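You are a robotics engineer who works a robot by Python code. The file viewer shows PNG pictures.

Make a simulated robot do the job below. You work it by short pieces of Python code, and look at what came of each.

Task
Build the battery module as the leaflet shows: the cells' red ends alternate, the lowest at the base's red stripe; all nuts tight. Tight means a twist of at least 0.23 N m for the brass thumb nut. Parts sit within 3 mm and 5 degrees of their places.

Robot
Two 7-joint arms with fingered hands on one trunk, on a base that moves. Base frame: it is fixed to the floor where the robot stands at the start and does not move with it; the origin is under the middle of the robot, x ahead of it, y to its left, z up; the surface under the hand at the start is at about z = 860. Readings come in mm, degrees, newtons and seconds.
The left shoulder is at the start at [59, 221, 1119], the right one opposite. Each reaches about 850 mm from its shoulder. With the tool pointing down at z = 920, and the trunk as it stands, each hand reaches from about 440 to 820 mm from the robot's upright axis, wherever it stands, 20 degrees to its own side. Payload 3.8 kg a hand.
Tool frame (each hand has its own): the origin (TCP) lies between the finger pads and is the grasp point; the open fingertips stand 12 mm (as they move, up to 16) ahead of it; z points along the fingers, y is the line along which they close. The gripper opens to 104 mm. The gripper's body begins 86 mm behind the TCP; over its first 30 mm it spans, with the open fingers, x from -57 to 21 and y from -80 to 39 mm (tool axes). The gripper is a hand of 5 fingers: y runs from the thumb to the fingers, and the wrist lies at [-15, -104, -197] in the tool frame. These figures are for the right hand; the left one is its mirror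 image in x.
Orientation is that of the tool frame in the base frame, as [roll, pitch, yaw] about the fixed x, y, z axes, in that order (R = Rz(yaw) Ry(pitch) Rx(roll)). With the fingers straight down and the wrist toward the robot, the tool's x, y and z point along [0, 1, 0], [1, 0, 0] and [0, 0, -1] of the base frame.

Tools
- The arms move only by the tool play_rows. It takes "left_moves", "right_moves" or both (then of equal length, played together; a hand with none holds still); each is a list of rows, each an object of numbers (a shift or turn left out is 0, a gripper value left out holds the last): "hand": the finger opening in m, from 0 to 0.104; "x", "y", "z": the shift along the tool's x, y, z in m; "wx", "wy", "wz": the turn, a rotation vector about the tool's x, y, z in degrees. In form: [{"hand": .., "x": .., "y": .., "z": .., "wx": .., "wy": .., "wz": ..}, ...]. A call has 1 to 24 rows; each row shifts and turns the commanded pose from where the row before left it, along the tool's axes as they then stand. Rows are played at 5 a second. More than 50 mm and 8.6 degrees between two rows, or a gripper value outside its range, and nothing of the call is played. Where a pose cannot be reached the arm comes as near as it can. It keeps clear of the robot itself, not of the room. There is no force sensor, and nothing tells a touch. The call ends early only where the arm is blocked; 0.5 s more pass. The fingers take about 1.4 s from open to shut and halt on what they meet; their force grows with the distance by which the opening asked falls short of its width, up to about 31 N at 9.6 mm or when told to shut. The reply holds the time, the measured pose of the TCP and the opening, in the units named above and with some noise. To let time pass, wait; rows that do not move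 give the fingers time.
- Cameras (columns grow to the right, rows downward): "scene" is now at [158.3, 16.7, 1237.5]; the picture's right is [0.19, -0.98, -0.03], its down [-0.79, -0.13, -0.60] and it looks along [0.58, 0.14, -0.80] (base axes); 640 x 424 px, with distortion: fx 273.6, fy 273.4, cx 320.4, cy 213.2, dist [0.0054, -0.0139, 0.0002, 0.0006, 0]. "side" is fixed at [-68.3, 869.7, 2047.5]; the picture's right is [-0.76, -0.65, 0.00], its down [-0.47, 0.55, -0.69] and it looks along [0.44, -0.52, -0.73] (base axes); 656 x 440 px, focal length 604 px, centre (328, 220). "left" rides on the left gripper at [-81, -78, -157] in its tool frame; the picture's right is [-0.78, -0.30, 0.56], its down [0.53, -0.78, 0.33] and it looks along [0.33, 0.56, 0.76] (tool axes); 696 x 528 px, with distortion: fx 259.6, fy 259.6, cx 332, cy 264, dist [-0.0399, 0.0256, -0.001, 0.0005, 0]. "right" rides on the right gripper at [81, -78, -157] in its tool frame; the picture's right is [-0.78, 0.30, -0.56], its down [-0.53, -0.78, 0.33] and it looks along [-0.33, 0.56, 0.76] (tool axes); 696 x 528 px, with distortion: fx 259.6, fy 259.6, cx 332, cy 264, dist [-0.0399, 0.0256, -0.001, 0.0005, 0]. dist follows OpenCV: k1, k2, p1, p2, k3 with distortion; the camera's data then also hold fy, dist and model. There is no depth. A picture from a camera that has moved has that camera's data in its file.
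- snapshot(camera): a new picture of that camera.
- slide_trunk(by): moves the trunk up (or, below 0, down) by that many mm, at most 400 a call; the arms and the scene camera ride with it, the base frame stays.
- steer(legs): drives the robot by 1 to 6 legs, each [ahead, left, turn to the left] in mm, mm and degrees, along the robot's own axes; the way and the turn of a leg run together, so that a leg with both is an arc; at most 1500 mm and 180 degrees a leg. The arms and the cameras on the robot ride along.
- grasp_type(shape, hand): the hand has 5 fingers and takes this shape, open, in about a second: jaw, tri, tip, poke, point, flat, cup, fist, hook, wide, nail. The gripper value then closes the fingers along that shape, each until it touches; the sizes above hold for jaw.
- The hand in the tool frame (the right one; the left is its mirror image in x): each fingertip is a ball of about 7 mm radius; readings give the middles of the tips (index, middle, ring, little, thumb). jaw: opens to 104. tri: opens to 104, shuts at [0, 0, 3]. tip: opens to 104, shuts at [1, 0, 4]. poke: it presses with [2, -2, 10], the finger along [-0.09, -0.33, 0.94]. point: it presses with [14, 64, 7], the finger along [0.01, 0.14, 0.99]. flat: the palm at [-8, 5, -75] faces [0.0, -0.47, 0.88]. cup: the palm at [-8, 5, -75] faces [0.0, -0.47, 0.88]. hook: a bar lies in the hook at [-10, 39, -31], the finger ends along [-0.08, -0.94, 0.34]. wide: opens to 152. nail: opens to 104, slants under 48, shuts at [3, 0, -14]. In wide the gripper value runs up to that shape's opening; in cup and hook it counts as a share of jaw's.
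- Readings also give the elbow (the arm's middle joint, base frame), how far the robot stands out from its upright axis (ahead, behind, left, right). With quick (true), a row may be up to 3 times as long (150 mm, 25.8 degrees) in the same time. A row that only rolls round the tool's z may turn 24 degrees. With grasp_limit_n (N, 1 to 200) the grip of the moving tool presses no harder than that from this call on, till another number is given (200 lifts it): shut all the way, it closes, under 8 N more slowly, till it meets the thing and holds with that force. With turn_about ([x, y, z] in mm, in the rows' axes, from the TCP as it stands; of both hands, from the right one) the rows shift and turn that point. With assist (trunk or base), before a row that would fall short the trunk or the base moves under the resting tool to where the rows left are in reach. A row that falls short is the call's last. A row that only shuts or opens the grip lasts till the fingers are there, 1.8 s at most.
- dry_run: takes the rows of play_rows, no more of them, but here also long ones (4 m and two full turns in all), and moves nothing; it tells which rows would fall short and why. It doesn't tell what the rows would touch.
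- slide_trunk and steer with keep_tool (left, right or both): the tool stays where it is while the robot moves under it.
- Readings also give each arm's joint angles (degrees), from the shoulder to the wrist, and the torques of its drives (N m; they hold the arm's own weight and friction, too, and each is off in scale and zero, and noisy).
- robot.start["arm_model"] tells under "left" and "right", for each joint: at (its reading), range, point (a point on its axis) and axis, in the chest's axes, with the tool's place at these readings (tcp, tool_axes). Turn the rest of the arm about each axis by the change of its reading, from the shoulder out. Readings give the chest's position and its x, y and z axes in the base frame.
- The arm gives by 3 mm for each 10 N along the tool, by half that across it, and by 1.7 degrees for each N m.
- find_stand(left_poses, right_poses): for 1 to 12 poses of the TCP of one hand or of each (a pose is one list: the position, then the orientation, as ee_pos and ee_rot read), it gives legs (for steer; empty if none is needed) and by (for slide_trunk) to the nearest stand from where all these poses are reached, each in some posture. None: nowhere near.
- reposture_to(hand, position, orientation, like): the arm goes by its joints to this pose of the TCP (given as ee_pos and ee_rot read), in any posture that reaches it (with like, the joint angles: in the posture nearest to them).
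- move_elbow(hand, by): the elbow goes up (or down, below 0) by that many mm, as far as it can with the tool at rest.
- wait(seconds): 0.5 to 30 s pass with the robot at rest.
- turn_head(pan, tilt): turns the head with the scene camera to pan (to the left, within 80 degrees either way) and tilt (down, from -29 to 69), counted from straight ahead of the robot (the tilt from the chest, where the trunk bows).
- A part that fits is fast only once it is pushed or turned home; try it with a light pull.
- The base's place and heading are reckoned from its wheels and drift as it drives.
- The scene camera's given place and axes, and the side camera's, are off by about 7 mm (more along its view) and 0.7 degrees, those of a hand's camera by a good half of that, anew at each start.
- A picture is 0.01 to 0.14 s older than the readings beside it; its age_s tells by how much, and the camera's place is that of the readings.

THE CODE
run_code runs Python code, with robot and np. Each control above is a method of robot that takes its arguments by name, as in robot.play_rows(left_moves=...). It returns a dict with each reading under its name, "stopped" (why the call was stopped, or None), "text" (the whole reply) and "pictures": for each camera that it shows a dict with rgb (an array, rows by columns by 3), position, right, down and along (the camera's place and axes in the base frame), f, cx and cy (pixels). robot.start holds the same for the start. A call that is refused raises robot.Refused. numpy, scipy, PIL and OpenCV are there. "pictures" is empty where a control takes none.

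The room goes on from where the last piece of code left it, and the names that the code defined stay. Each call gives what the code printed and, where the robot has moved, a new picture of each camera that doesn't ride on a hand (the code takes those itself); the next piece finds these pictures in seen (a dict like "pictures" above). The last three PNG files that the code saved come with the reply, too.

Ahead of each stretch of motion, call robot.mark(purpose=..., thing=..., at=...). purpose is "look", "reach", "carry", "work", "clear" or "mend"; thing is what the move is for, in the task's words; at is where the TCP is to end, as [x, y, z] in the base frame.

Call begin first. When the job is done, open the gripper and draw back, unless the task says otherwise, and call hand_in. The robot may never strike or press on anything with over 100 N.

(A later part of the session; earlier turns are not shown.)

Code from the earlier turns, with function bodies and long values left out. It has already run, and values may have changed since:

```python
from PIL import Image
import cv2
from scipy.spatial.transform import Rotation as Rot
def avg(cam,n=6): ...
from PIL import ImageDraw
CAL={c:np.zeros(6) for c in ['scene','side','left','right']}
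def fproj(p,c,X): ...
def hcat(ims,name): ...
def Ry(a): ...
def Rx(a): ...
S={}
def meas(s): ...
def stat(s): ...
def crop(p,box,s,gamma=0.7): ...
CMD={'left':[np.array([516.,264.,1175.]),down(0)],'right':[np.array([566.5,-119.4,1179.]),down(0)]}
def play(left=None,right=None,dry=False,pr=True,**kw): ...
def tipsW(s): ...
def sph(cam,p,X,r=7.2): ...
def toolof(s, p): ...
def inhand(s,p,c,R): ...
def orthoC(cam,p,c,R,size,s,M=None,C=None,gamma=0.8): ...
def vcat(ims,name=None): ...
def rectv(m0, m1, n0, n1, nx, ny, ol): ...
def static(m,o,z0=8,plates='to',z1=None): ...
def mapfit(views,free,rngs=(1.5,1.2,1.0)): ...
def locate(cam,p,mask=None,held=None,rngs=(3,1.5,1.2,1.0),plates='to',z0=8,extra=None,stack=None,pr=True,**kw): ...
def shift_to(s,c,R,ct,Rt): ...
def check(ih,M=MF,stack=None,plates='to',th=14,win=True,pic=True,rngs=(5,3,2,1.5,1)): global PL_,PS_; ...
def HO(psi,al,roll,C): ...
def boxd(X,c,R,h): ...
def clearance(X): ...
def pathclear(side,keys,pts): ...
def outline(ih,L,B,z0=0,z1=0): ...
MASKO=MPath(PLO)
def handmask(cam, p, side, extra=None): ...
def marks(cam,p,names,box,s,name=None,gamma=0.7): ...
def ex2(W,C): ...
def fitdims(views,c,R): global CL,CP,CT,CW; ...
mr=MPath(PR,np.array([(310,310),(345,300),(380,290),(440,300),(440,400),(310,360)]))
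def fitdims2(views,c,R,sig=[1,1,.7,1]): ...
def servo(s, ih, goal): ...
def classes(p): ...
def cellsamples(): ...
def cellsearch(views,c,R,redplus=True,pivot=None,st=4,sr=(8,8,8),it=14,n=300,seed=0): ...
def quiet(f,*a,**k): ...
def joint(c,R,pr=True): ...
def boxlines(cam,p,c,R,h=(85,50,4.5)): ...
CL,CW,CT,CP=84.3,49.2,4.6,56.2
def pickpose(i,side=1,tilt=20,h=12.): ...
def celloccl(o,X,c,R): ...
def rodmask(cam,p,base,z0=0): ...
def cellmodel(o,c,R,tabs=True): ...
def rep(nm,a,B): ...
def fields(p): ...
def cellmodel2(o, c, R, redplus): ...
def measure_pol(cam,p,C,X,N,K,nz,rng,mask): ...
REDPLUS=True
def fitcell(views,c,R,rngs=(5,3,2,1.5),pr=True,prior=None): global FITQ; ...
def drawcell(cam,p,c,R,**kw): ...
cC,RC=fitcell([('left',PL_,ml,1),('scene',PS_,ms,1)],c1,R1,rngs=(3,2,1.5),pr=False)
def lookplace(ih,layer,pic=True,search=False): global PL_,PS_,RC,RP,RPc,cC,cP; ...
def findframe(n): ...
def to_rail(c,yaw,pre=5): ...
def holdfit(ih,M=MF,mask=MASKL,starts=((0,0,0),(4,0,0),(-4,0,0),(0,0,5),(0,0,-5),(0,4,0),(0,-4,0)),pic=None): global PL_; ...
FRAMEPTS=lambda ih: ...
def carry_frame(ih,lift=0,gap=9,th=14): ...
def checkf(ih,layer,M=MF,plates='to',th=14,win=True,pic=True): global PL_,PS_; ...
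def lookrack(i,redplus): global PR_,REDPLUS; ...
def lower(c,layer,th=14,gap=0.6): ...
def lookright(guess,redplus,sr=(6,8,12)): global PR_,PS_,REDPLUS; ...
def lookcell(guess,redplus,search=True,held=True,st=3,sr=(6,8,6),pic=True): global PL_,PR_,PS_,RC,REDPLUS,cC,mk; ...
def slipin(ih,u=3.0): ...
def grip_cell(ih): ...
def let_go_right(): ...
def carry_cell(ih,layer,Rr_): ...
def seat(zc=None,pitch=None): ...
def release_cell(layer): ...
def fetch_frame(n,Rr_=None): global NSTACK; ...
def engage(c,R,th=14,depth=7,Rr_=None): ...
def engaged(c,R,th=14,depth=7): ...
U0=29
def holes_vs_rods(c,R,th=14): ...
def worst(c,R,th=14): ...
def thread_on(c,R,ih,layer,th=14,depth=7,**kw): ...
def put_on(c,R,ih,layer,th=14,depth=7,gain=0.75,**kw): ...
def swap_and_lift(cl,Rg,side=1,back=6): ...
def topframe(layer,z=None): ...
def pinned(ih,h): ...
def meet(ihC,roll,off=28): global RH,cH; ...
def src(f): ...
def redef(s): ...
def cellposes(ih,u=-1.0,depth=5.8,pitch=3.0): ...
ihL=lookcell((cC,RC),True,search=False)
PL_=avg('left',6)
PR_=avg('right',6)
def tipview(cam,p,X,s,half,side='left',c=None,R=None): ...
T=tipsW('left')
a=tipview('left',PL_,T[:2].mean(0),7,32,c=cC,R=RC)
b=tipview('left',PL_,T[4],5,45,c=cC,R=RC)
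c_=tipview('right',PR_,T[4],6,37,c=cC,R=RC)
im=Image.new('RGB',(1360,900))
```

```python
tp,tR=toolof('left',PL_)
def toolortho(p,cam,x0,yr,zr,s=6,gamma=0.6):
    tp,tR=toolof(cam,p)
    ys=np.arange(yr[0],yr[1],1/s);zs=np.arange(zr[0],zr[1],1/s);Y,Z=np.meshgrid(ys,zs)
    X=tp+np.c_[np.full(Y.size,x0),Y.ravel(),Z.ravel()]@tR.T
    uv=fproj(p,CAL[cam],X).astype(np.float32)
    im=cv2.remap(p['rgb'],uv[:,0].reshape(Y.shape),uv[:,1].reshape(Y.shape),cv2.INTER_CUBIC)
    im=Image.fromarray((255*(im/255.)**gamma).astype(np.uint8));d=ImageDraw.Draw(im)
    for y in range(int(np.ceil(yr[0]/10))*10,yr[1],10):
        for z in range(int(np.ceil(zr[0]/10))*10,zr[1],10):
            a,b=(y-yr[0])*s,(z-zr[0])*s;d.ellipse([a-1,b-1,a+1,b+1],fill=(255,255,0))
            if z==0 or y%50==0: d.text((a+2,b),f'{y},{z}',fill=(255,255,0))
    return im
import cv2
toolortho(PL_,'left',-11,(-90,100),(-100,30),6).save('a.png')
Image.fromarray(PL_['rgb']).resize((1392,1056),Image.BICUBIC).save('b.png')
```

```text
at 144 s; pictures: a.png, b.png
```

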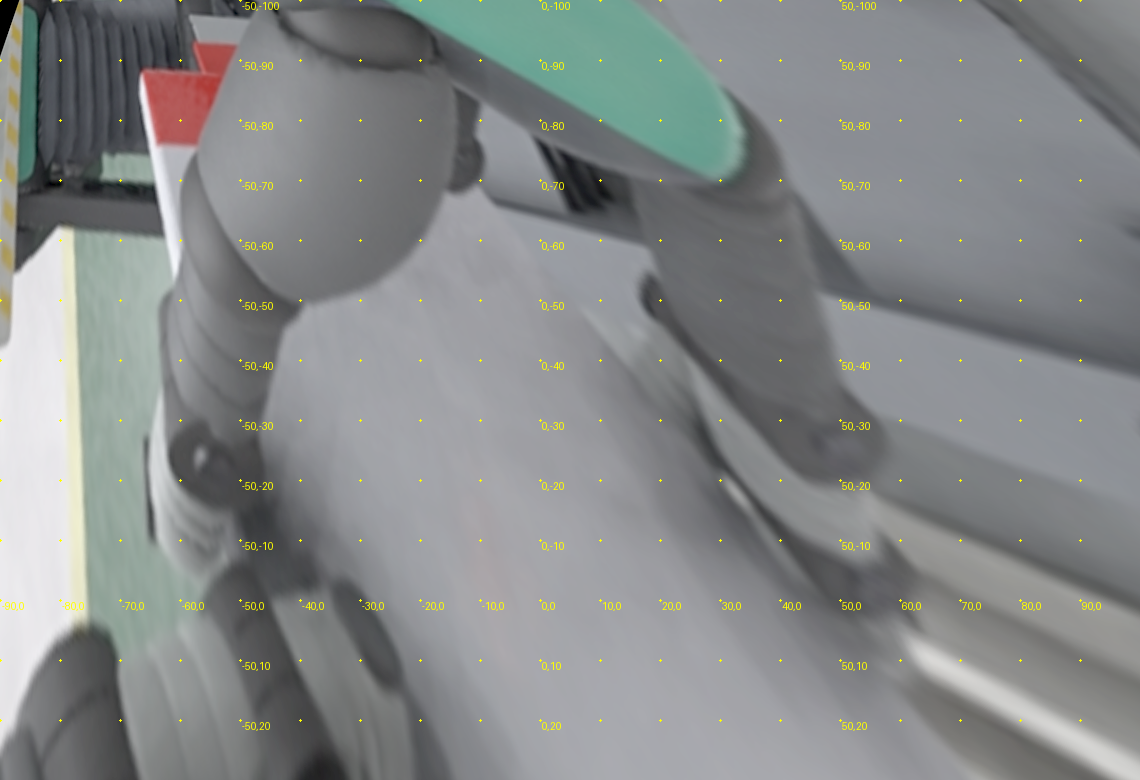

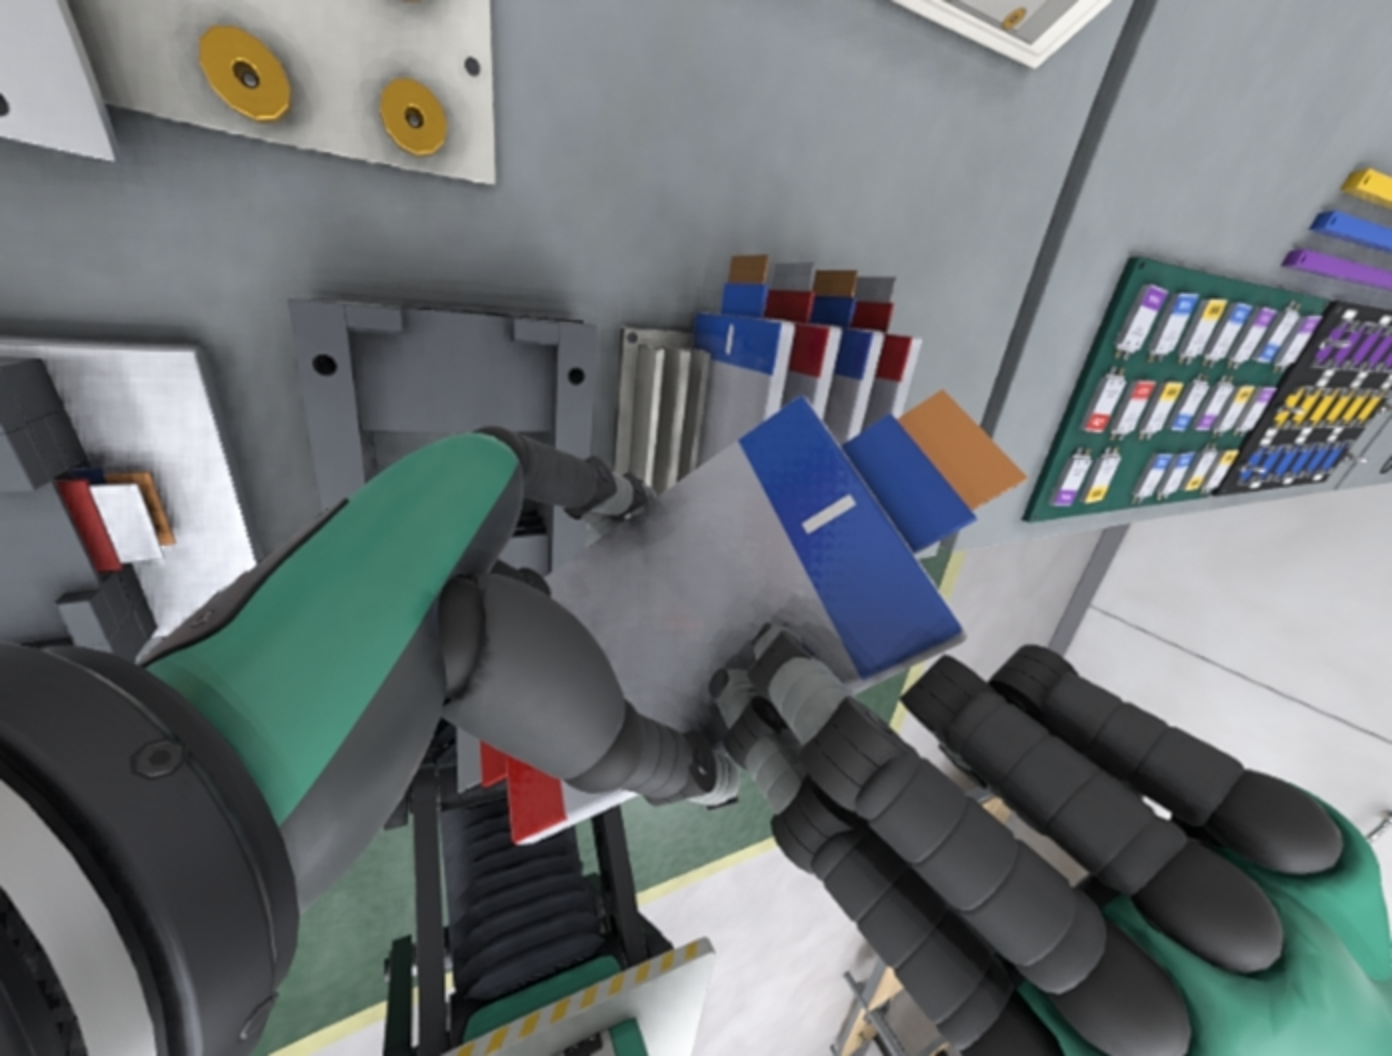

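```python
p,R=meas('left');p0,R0_=CMD['left']
TH=np.array([0,-57,3.3])
pa=p+R0_@[0,1.5,0]
R2=R0_@Rx(2.7);pb=pa+R0_@TH-R2@TH+R0_@[0,0.7,-0.3]
robot.mark(purpose='mend',thing='cell',at=pb.round().tolist())
play([dict(p=(p0+pa)/2,h=0.104,n=1),dict(p=pa,n=1),dict(p=pb,R=R2,n=2)])
ihL=lookcell((cC,RC),True,search=False)
T=tipsW('left')
a=tipview('left',PL_,T[:2].mean(0),7,32,c=cC,R=RC);b=tipview('left',PL_,T[4],5,45,c=cC,R=RC);c_=tipview('right',PR_,T[4],6,37,c=cC,R=RC)
im=Image.new('RGB',(1360,900))
for i,x in enumerate((a,b,c_)): im.paste(x[0],(i*452,0));im.paste(x[1],(i*452,450))
im.save('b.png');stat('left')
```

```text
left t 145.8 n 4 at [481.7, 21.3, 1075.2] err [0.7 1.1 0.3] [0.3, -0.25, -0.0] w 96.6 q [56.7, 30.4, -42.0, 83.5, 95.5, -89.7, 86.1]
cell in hand [(118, 0.19)] [-0.4 -1.9  2.7] [ 0.7 -1.1  1.7]
left tips in cell [ -6.3  61.9  -0.9  11.1  60.1   0.8  -1.1 -56.3  -0.4]
right tips in cell [-22.2 -38.2  -7.1 -39.7 -31.7  -8.3 -29.2 -33.8  12.9] in tool [  9.4   8.4   4.7  -9.2  10.1   4.5   0.7 -11.4   2.8]
right cam says [(103, 0.18)] [ 2.6  8.6 -1.1] [-0.1  0.4 -0. ]
left [481.7, 21.3, 1075.2] [-102.8, 22.6, 143.6] w 96.6 q [56.7, 30.4, -42.0, 83.5, 95.5, -89.7, 86.1] tq [15.6, 1.94, 5.3, 6.0, 0.38, 0.41, -0.06] tips [[-8.5, 59.8, 2.4], [8.9, 58.5, 4.5], [25.2, -7.0, -61.8], [37.2, -7.5, -68.1], [0.1, -58.2, 1.5]]
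at 146 s; pictures: scene, side, a.png, b.png
```

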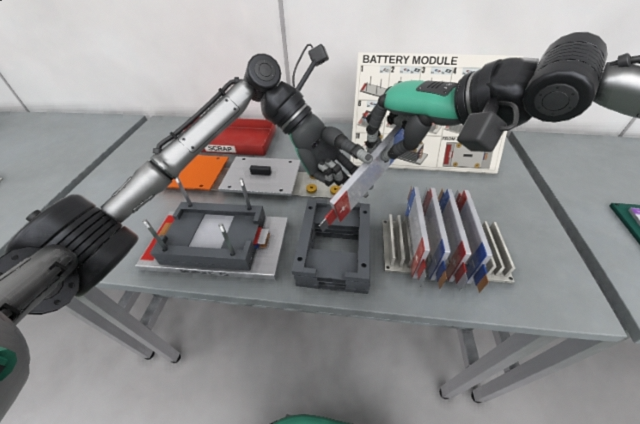

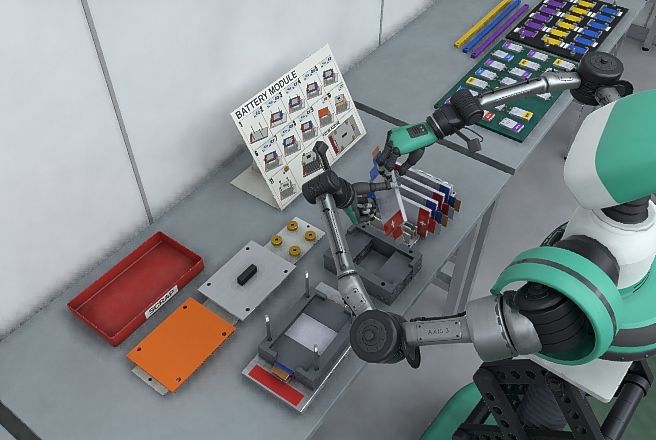

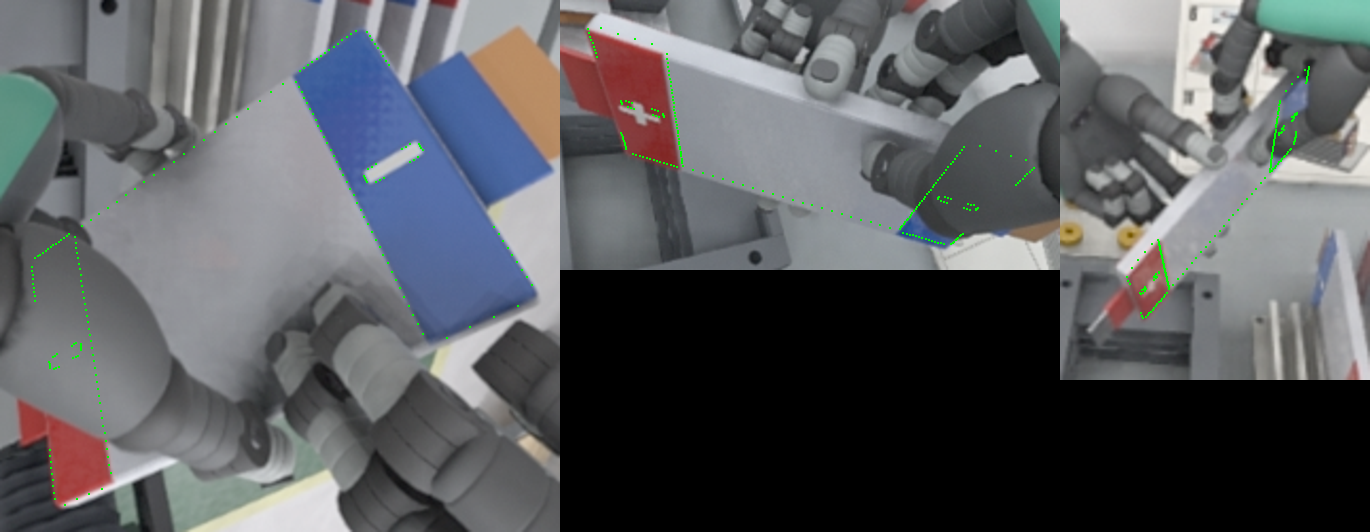

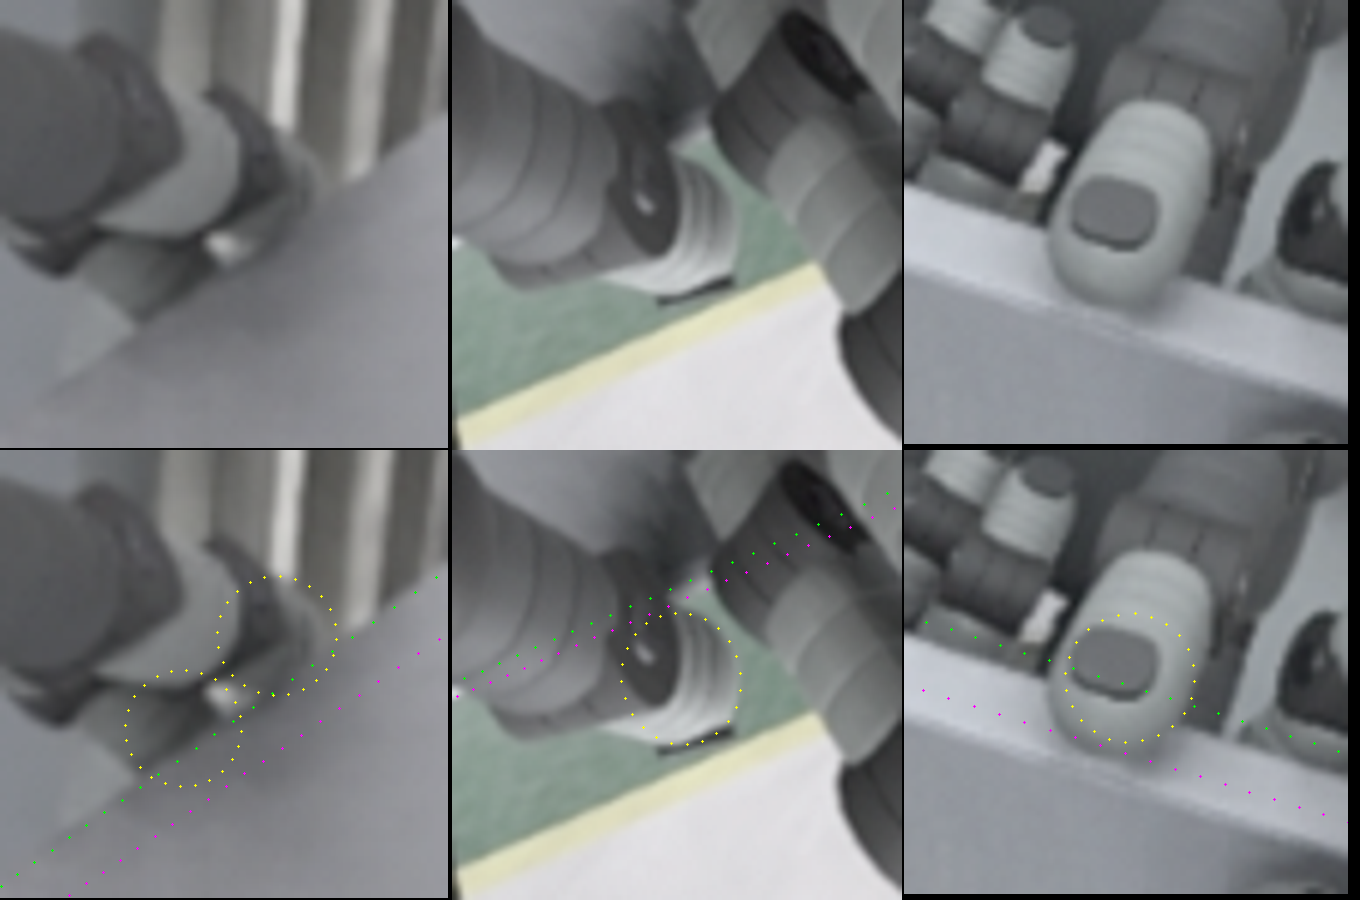

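```python
p,R=CMD['left']
robot.mark(purpose='reach',thing='cell',at=p.round().tolist())
play([dict(p=p+R@[0,-0.5,0.7],h=0.0,n=1),dict(n=1)],grasp_limit_n=15)
ihL=lookcell((cC,RC),True,search=False)
def tipviews(name='b.png'):
    T=tipsW('left')
    a=tipview('left',PL_,T[:2].mean(0),7,32,c=cC,R=RC);b=tipview('right',PR_,T[:2].mean(0),7,32,c=cC,R=RC);c_=tipview('right',PR_,T[4],6,37,c=cC,R=RC)
    im=Image.new('RGB',(1360,900))
    for i,x in enumerate((a,b,c_)): im.paste(x[0],(i*452,0));im.paste(x[1],(i*452,450))
    im.save(name)
tipviews();stat('left')
```

```text
left t 147.5 n 2 at [480.2, 21.0, 1075.5] err [-0.2  1.4  0.3] [0.3, -0.25, 0.1] w 96.3 q [56.6, 30.5, -42.0, 83.8, 95.5, -89.7, 86.3]
cell in hand [(91, 0.23)] [-0.6 -1.8  1.3] [ 0.4 -3.2  1.4]
left tips in cell [ -6.7  59.    1.5  11.3  58.    1.7  -1.4 -52.2   1.7]
right tips in cell [-22.4 -37.4  -4.6 -38.6 -31.1  -6.6 -27.9 -31.1  15.5] in tool [  8.8   7.3   3.2  -8.4  10.3   3.7   0.2 -12.7   3.5]
right cam says [(94, 0.15)] [1.8 9.6 2.3] [-1.7 -0.7  0.5]
left [480.2, 21.0, 1075.5] [-102.8, 22.6, 143.7] w 96.3 q [56.6, 30.5, -42.0, 83.8, 95.5, -89.7, 86.3] tq [15.84, 2.01, 5.3, 5.74, 0.45, 0.4, -0.12] tips [[-8.7, 57.1, 2.8], [9.2, 56.5, 4.0], [24.5, -7.4, -57.5], [36.0, -8.0, -65.1], [-0.8, -54.0, 2.6]]
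at 147 s; pictures: scene, side, a.png, b.png
```

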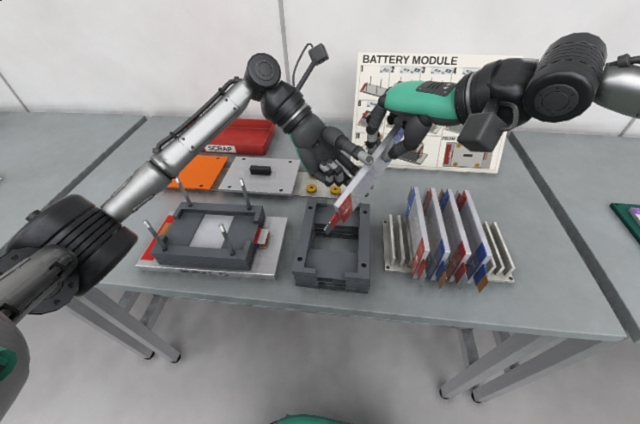

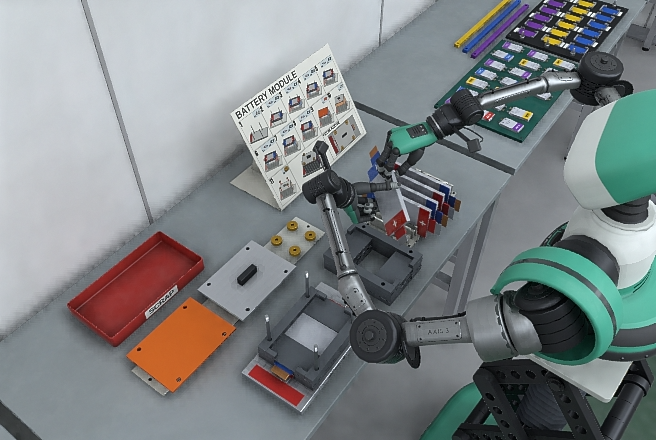

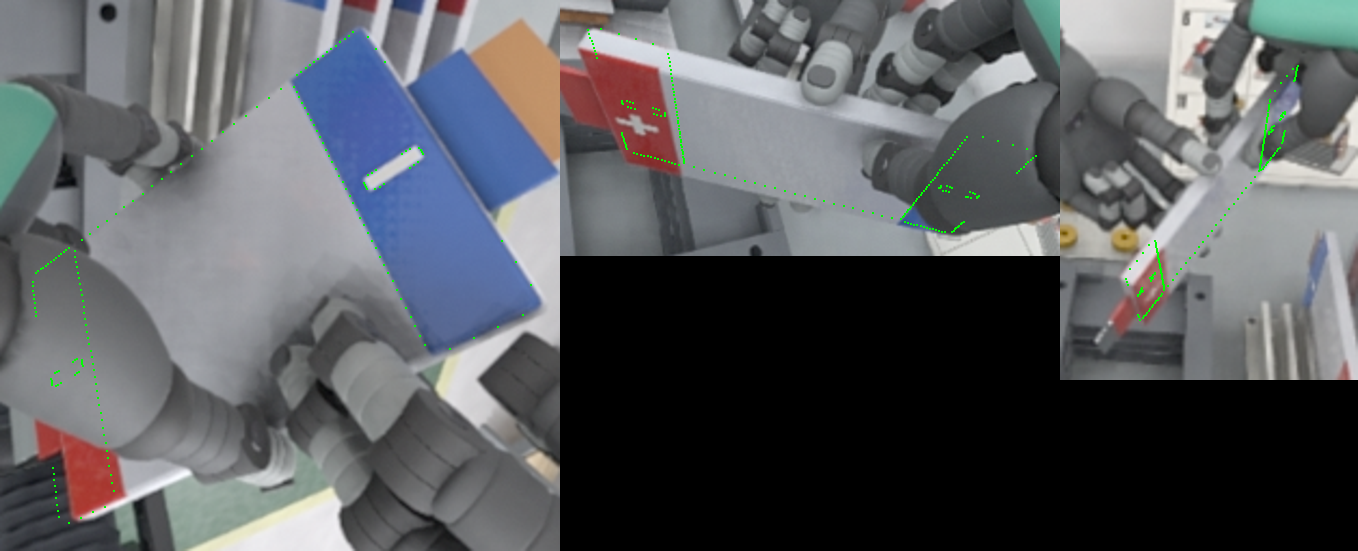

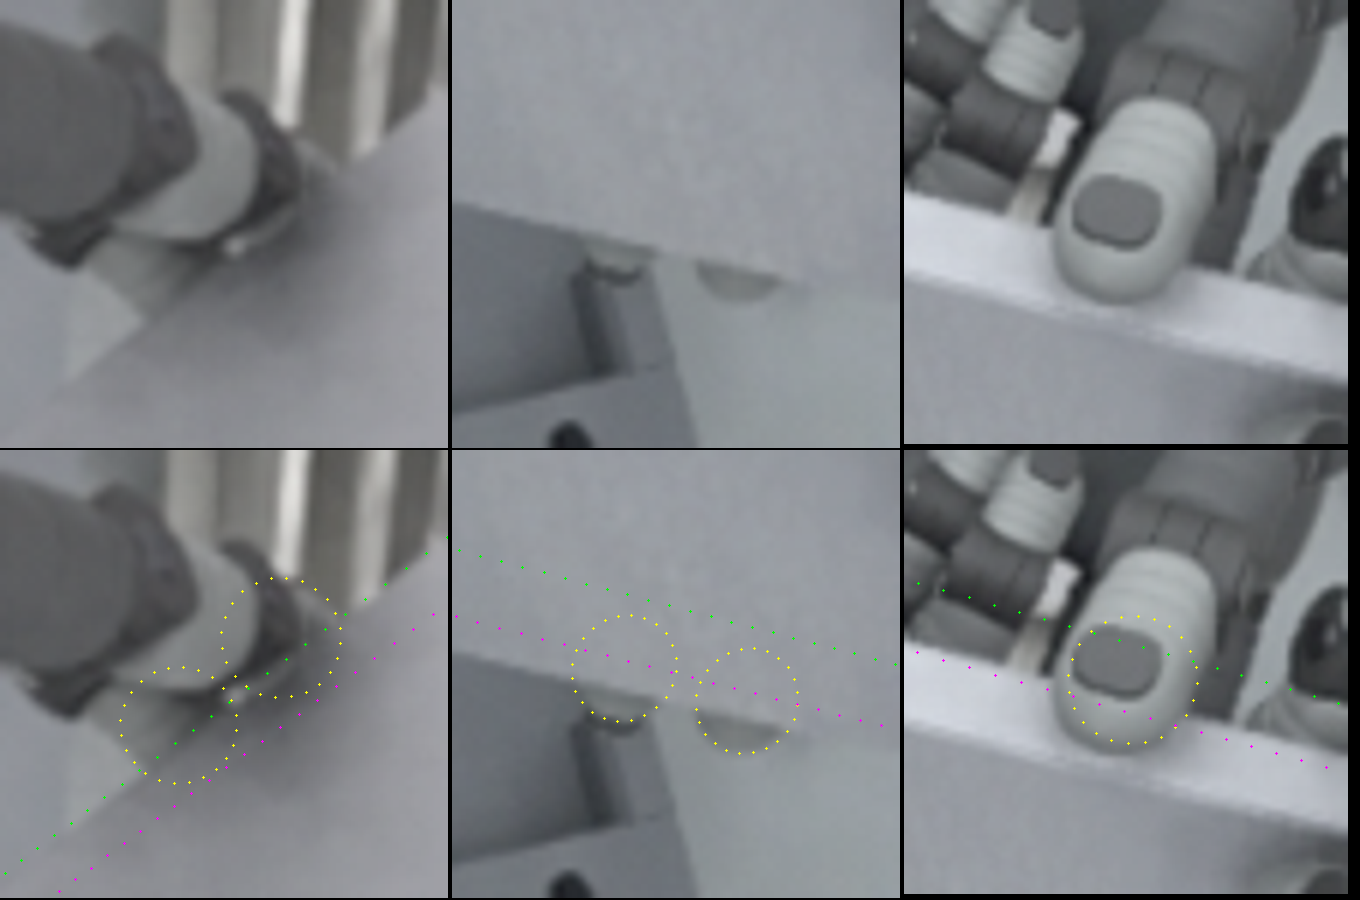

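```python
PL_=avg('left',4);PS_=avg('scene',3);PR_=avg('right',4)
mk=handmask('left',PL_,'right',MASKO);m2=handmask('right',PR_,'left',mr);ms=handmask('scene',PS_,'left',handmask('scene',PS_,'right'))
def report(c,R):
    ih=inhand('left',PL_,c,R);print(FITQ,'in hand',ih[0],np.degrees(Rot.from_matrix(ih[1]).as_rotvec()),'tips',((np.array(S['left_fingertips'])[[0,1,4]]-ih[0])@ih[1]).ravel(),'right',((tipsW('right')[[0,1,4]]-c)@R).ravel());return ih
c0=cC+RC@[0,0,4];R0_=RC@Ry(-6)
c1,R1=fitcell([('left',PL_,mk,1)],c0,R0_,rngs=(8,6,4,2,1.5),pr=False);report(c1,R1)
c2,R2=fitcell([('left',PL_,mk,1),('right',PR_,m2,1),('scene',PS_,ms,0.7)],c1,R1,rngs=(6,4,3,2,1.5),pr=False);report(c2,R2)
c3,R3=fitcell([('right',PR_,m2,1)],c2,R2,rngs=(4,3,2,1.5),pr=False);report(c3,R3)
hcat([drawcell('left',PL_,c2,R2,size=560),drawcell('right',PR_,c2,R2,size=700),drawcell('scene',PS_,c2,R2,size=480,m=25)],'a.png')
cC,RC=c2,R2;tipviews()
```

```text
[(102, 0.17)] in hand [-0.6 -0.9  4.4] [-0.6 -4.7  1.6] tips [ -6.6  58.2  -0.4  11.3  57.1  -0.7  -1.8 -53.   -2.2] right [-22.9 -38.   -7.7 -39.1 -31.6  -9.2 -27.8 -32.   12.6]
[(96, 0.22), (95, 0.2), (70, 0.2)] in hand [-0.3  1.1  5.6] [-1.1 -4.   2. ] tips [ -6.5  56.3  -1.2  11.4  55.1  -1.3  -2.6 -55.   -4. ] right [-23.6 -39.8  -9.6 -39.7 -33.2 -11.2 -28.6 -33.9  10.7]
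[(95, 0.16)] in hand [1.  7.6 3.7] [-1.1 -3.9  1.9] tips [ -8.1  49.8   0.7   9.8  48.6   0.6  -3.9 -61.5  -2.1] right [-24.8 -46.3  -7.8 -41.  -39.8  -9.4 -30.  -40.5  12.6]
at 147 s; pictures: a.png, b.png
```

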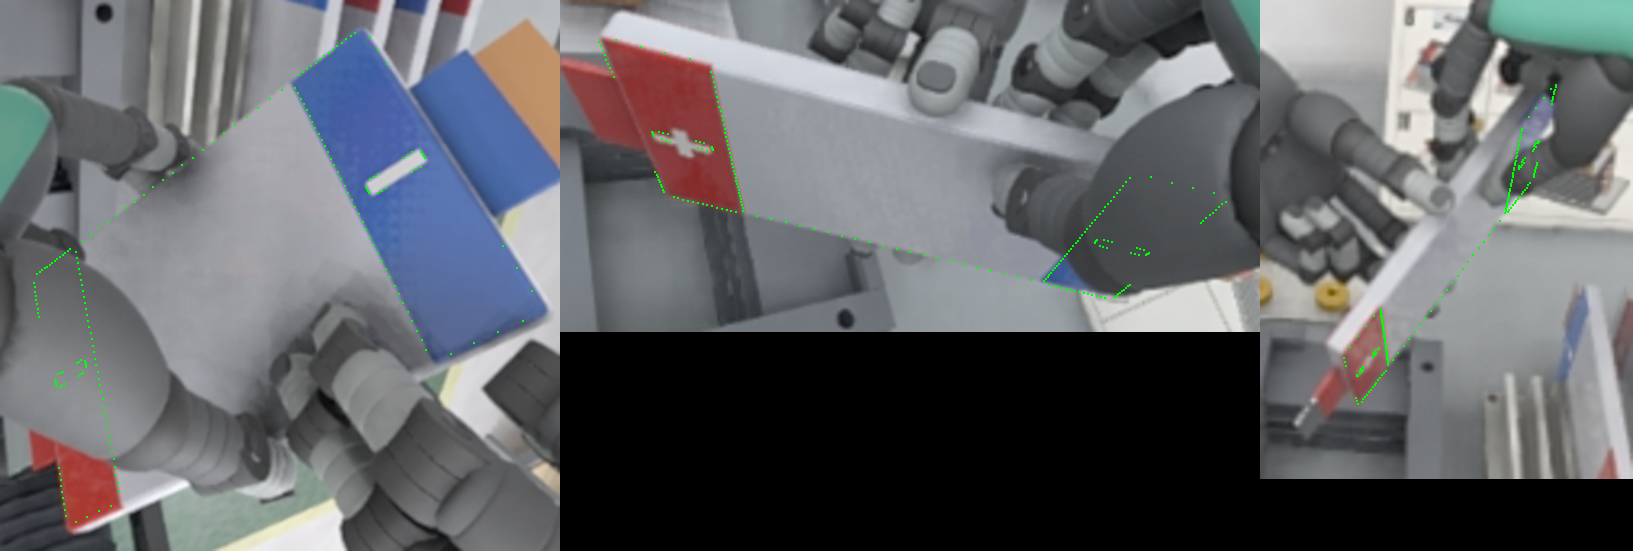

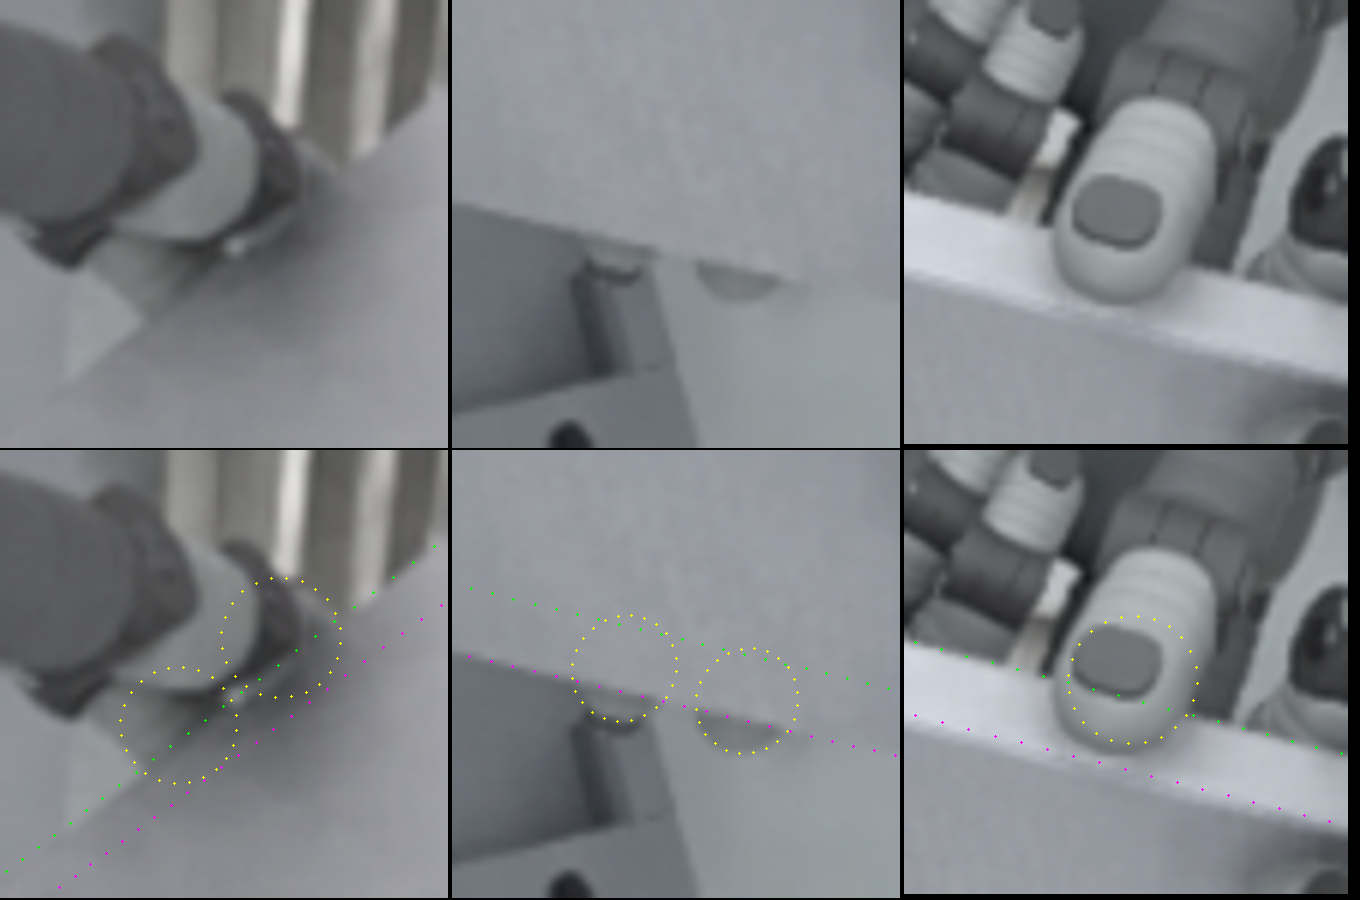

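```python
def lookcell(guess,redplus,search=True,held=True,st=2,sr=(6,8,6),pic=True):
    global PL_,PS_,PR_,mk,cC,RC,REDPLUS
    REDPLUS=redplus;PL_=avg('left',2);PS_=avg('scene',2);PR_=avg('right',2)
    mk=handmask('left',PL_,'right',MASKO);m2=handmask('right',PR_,'left',mr);ms=handmask('scene',PS_,'left',handmask('scene',PS_,'right'))
    c,R=guess;vs=[('left',PL_,mk,1),('right',PR_,m2,1),('scene',PS_,ms,0.7)]
    if search: c,R=cellsearch(vs[:2],c,R,redplus,pivot=(-U0,-36,0) if held else None,st=st,sr=sr)
    cC,RC=fitcell(vs,c,R,rngs=(8,6,4,3,2,1.5),pr=False);ih=report(cC,RC)
    if pic: hcat([drawcell('left',PL_,cC,RC,size=520),drawcell('right',PR_,cC,RC,size=560),drawcell('scene',PS_,cC,RC,size=400,m=25)],'a.png')
    return ih
let_go_right()
ihL=lookcell((cC,RC),True,search=False,held=False)
```

```text
[(102, 0.25), (118, 0.33), (122, 0.46)] in hand [-0. -0.  5.] [-1.5 -4.2  1.6] tips [ -8.1  59.1   0.9  10.7  56.2  -0.3  -1.3 -52.6  -3.2] right [-41.4 -81.  -15.8 -57.3 -73.7 -14.6 -44.7 -72.4  23.5]
at 150 s; pictures: scene, side, a.png
```

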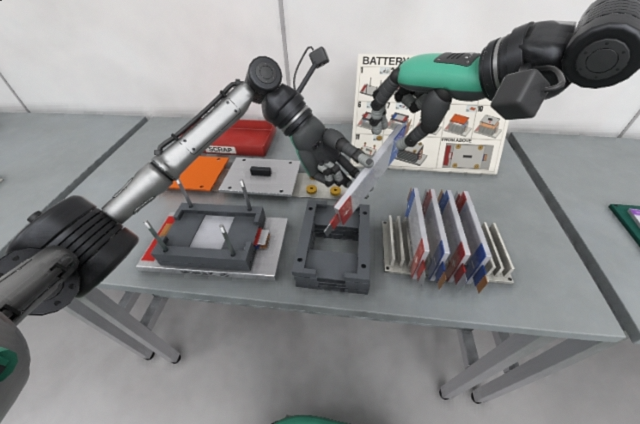

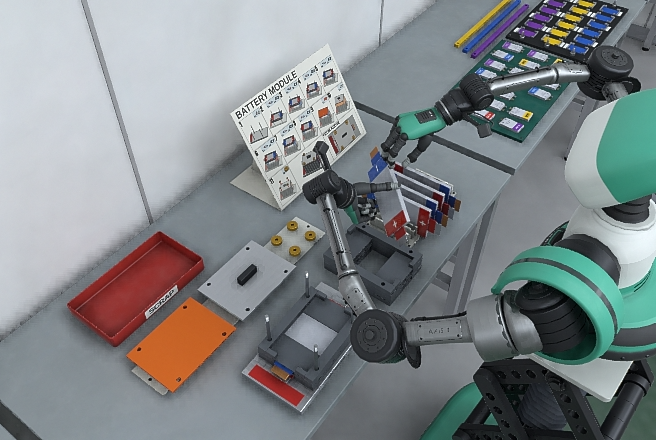

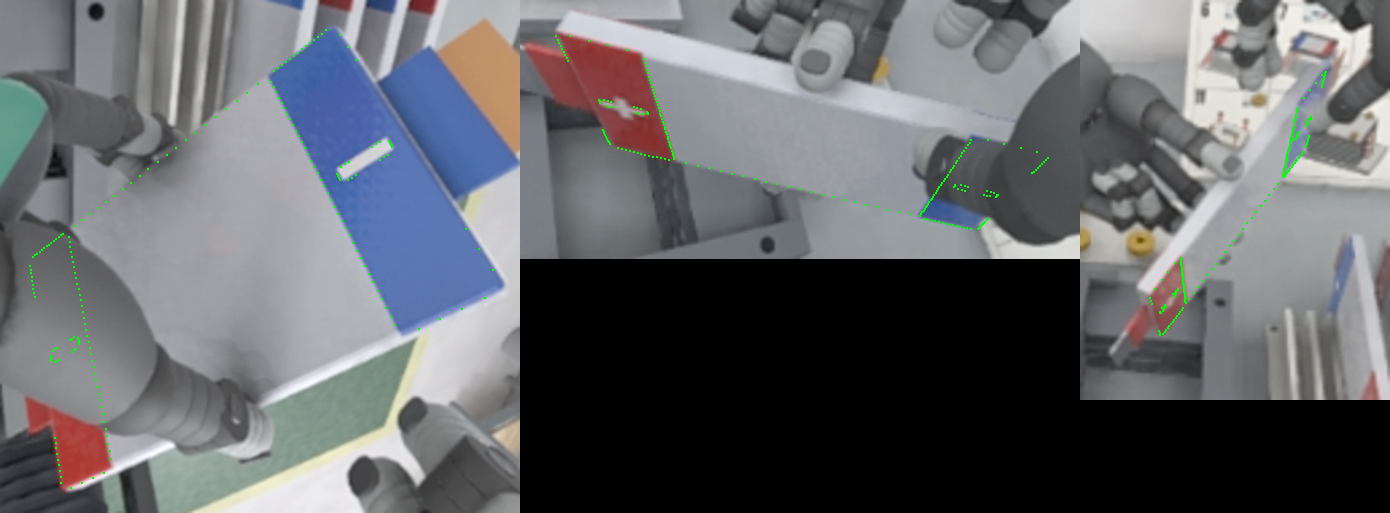

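```python
ent,cl,Rg=pickpose(5)
Rr_=[dict(p=ent+[0,0,45],R=Rg,via=[520,-170,1170],h=0.017,n=20)]
pathclear('right',Rr_,[[0,0,10],[10,20,10],[-10,-20,10]])
carry_cell(ihL,3,Rr_)
ihL=lookplace(ihL,3,search=True)
```

```text
right {'rods': (306, 0), 'stack': (191, 19), 'rack': (13, 19), 'module': (336, 0)}
left {'rods': (9, 18), 'stack': (78, 0), 'rack': (96, 0), 'module': (14, 21)}
left t 154.8 n 22 at [437.2, 335.5, 949.8] err [0.  0.8 1.1] [0.26, -0.05, -0.01] w 97.5 q [38.0, 81.6, -50.9, 124.5, 41.7, -64.4, 57.2]
right t 154.8 n 22 at [543.9, -198.8, 997.3] err [-1.4  0.  -1.6] [0.41, -0.07, 0.05] w 15.3 q [75.8, 44.2, -77.8, 57.1, 137.6, -79.8, -91.3]
search score 1.402 [ 0.6 -2.   1.6  0.9  3.7  0. ]
frame ([-0.82, -0.41, 43.5], [0.0, 0.0, -0.05]) [(165, 0.18), (124, 0.21)]
cell vs pocket left [0.51, 0.33, 20.71] [0.7, 5.99, -0.07] [(120, 0.24)]
cell vs pocket both [0.56, 0.14, 20.59] [0.57, 6.2, -0.06] [(119, 0.23), (137, 0.19)]
in hand [-0.1 -1.6  6.3] tips [ -7.2  58.   -1.3  10.1  56.8  -0.2   0.4 -52.6  -4.3]
at 155 s; pictures: scene, side, a.png
```

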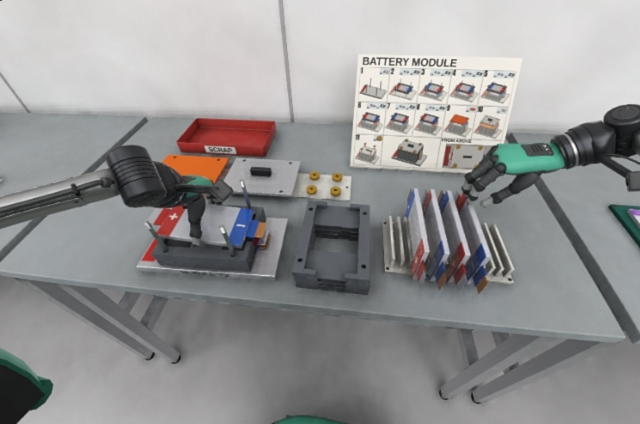

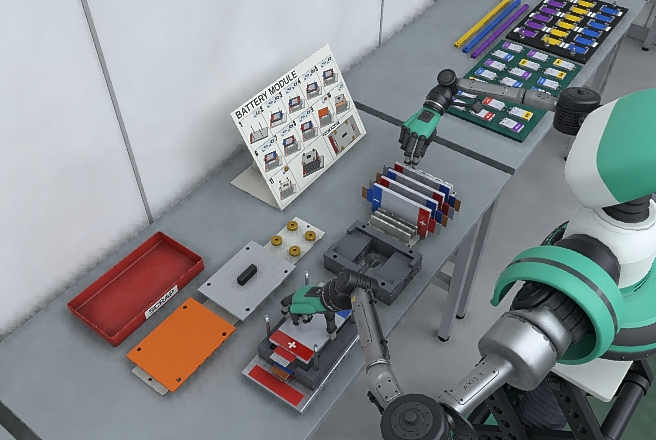

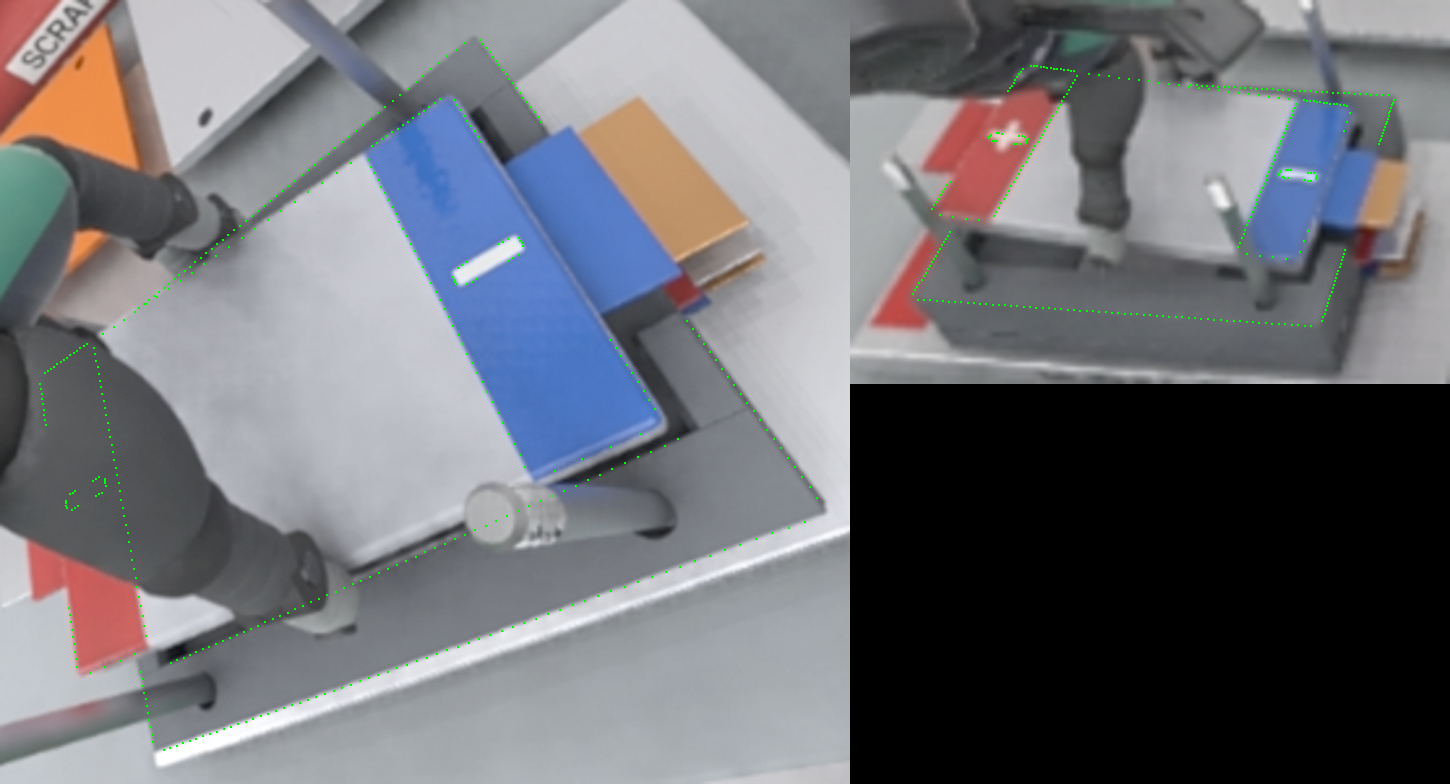

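```python
seat()
ihL=lookplace(ihL,3)
```

```text
left t 156.1 n 4 at [437.9, 334.6, 936.1] err [0.5 0.8 0.3] [0.47, 0.04, 0.23] w 97.5 q [36.7, 80.8, -51.8, 123.7, 39.1, -63.1, 58.4]
frame ([-0.7, -0.1, 43.5], [0.0, 0.0, -0.04]) [(162, 0.16), (120, 0.17)]
cell vs pocket left [-0.27, -0.4, 7.66] [-0.27, 6.65, -0.04] [(120, 0.22)]
cell vs pocket both [-0.28, -0.49, 7.84] [-0.45, 6.89, 0.01] [(120, 0.26), (129, 0.21)]
in hand [-0.1 -1.7  6.2] tips [ -7.1  58.2  -0.6  10.1  56.8   0.6   0.3 -52.4  -4.7]
at 156 s; pictures: scene, side, a.png
```

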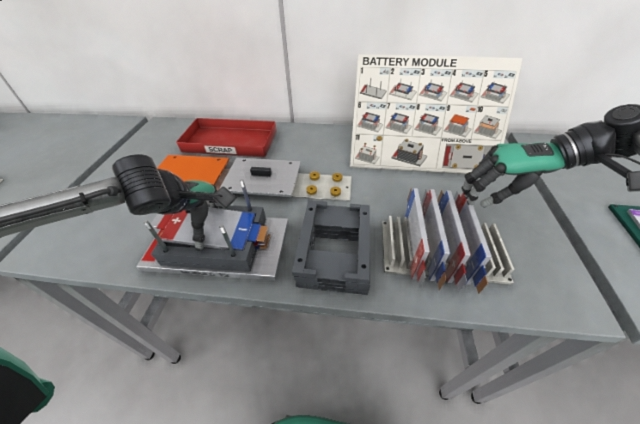

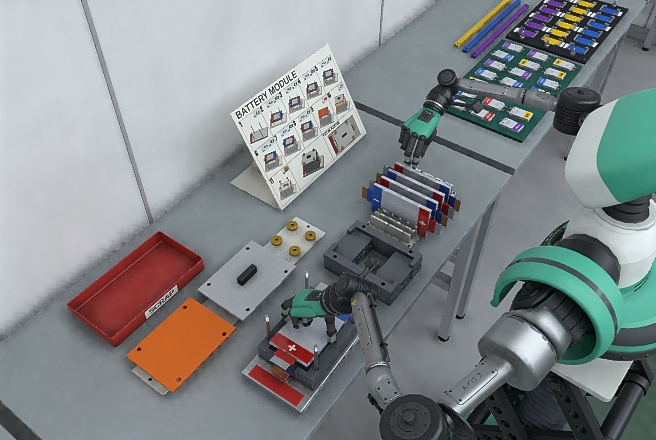

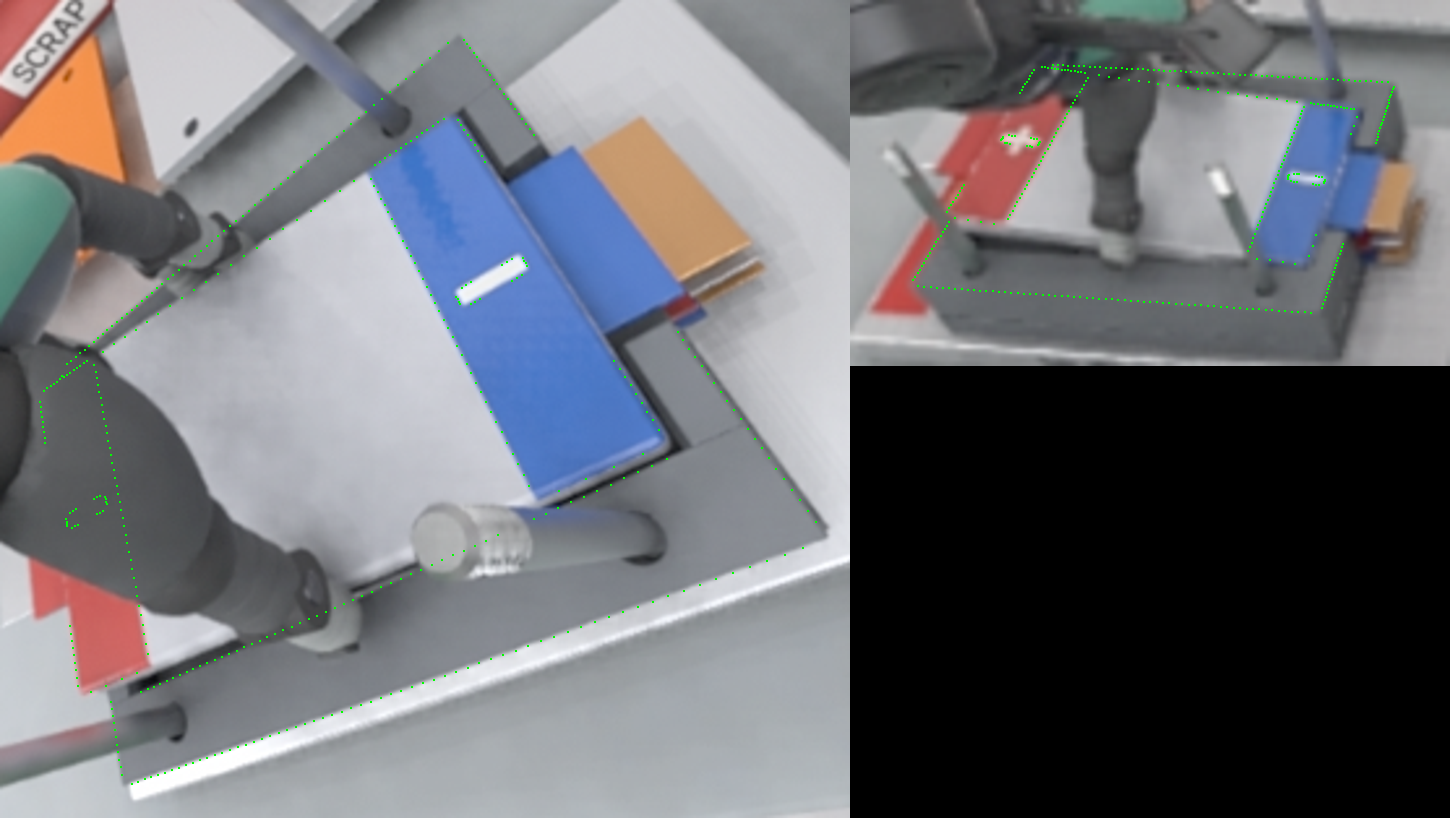

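```python
release_cell(3)
```

```text
shift -0.9 0.5 -0.3
left t 163.1 n 5 at [437.3, 333.6, 951.1] err [0.3 0.7 0.6] [0.09, -0.21, 0.2] w 98.1 q [37.5, 81.7, -50.6, 124.7, 41.3, -63.8, 57.7]
frame ([-0.55, -0.85, 43.5], [0.0, 0.0, 0.15]) [(205, 0.13), (172, 0.17)]
cell vs pocket left [0.26, 0.94, -4.91] [-0.6, -0.01, 0.23] [(122, 0.17)]
cell vs pocket both [0.17, 1.07, -4.71] [-0.49, -0.1, 0.19] [(122, 0.22), (149, 0.18)]
in hand [-1.8 -2.5 32.5] tips [ -8.   61.6 -26.4   9.6  62.1 -27.9  -2.3 -56.6 -32. ]
at 164 s; pictures: scene, side, a.png
```

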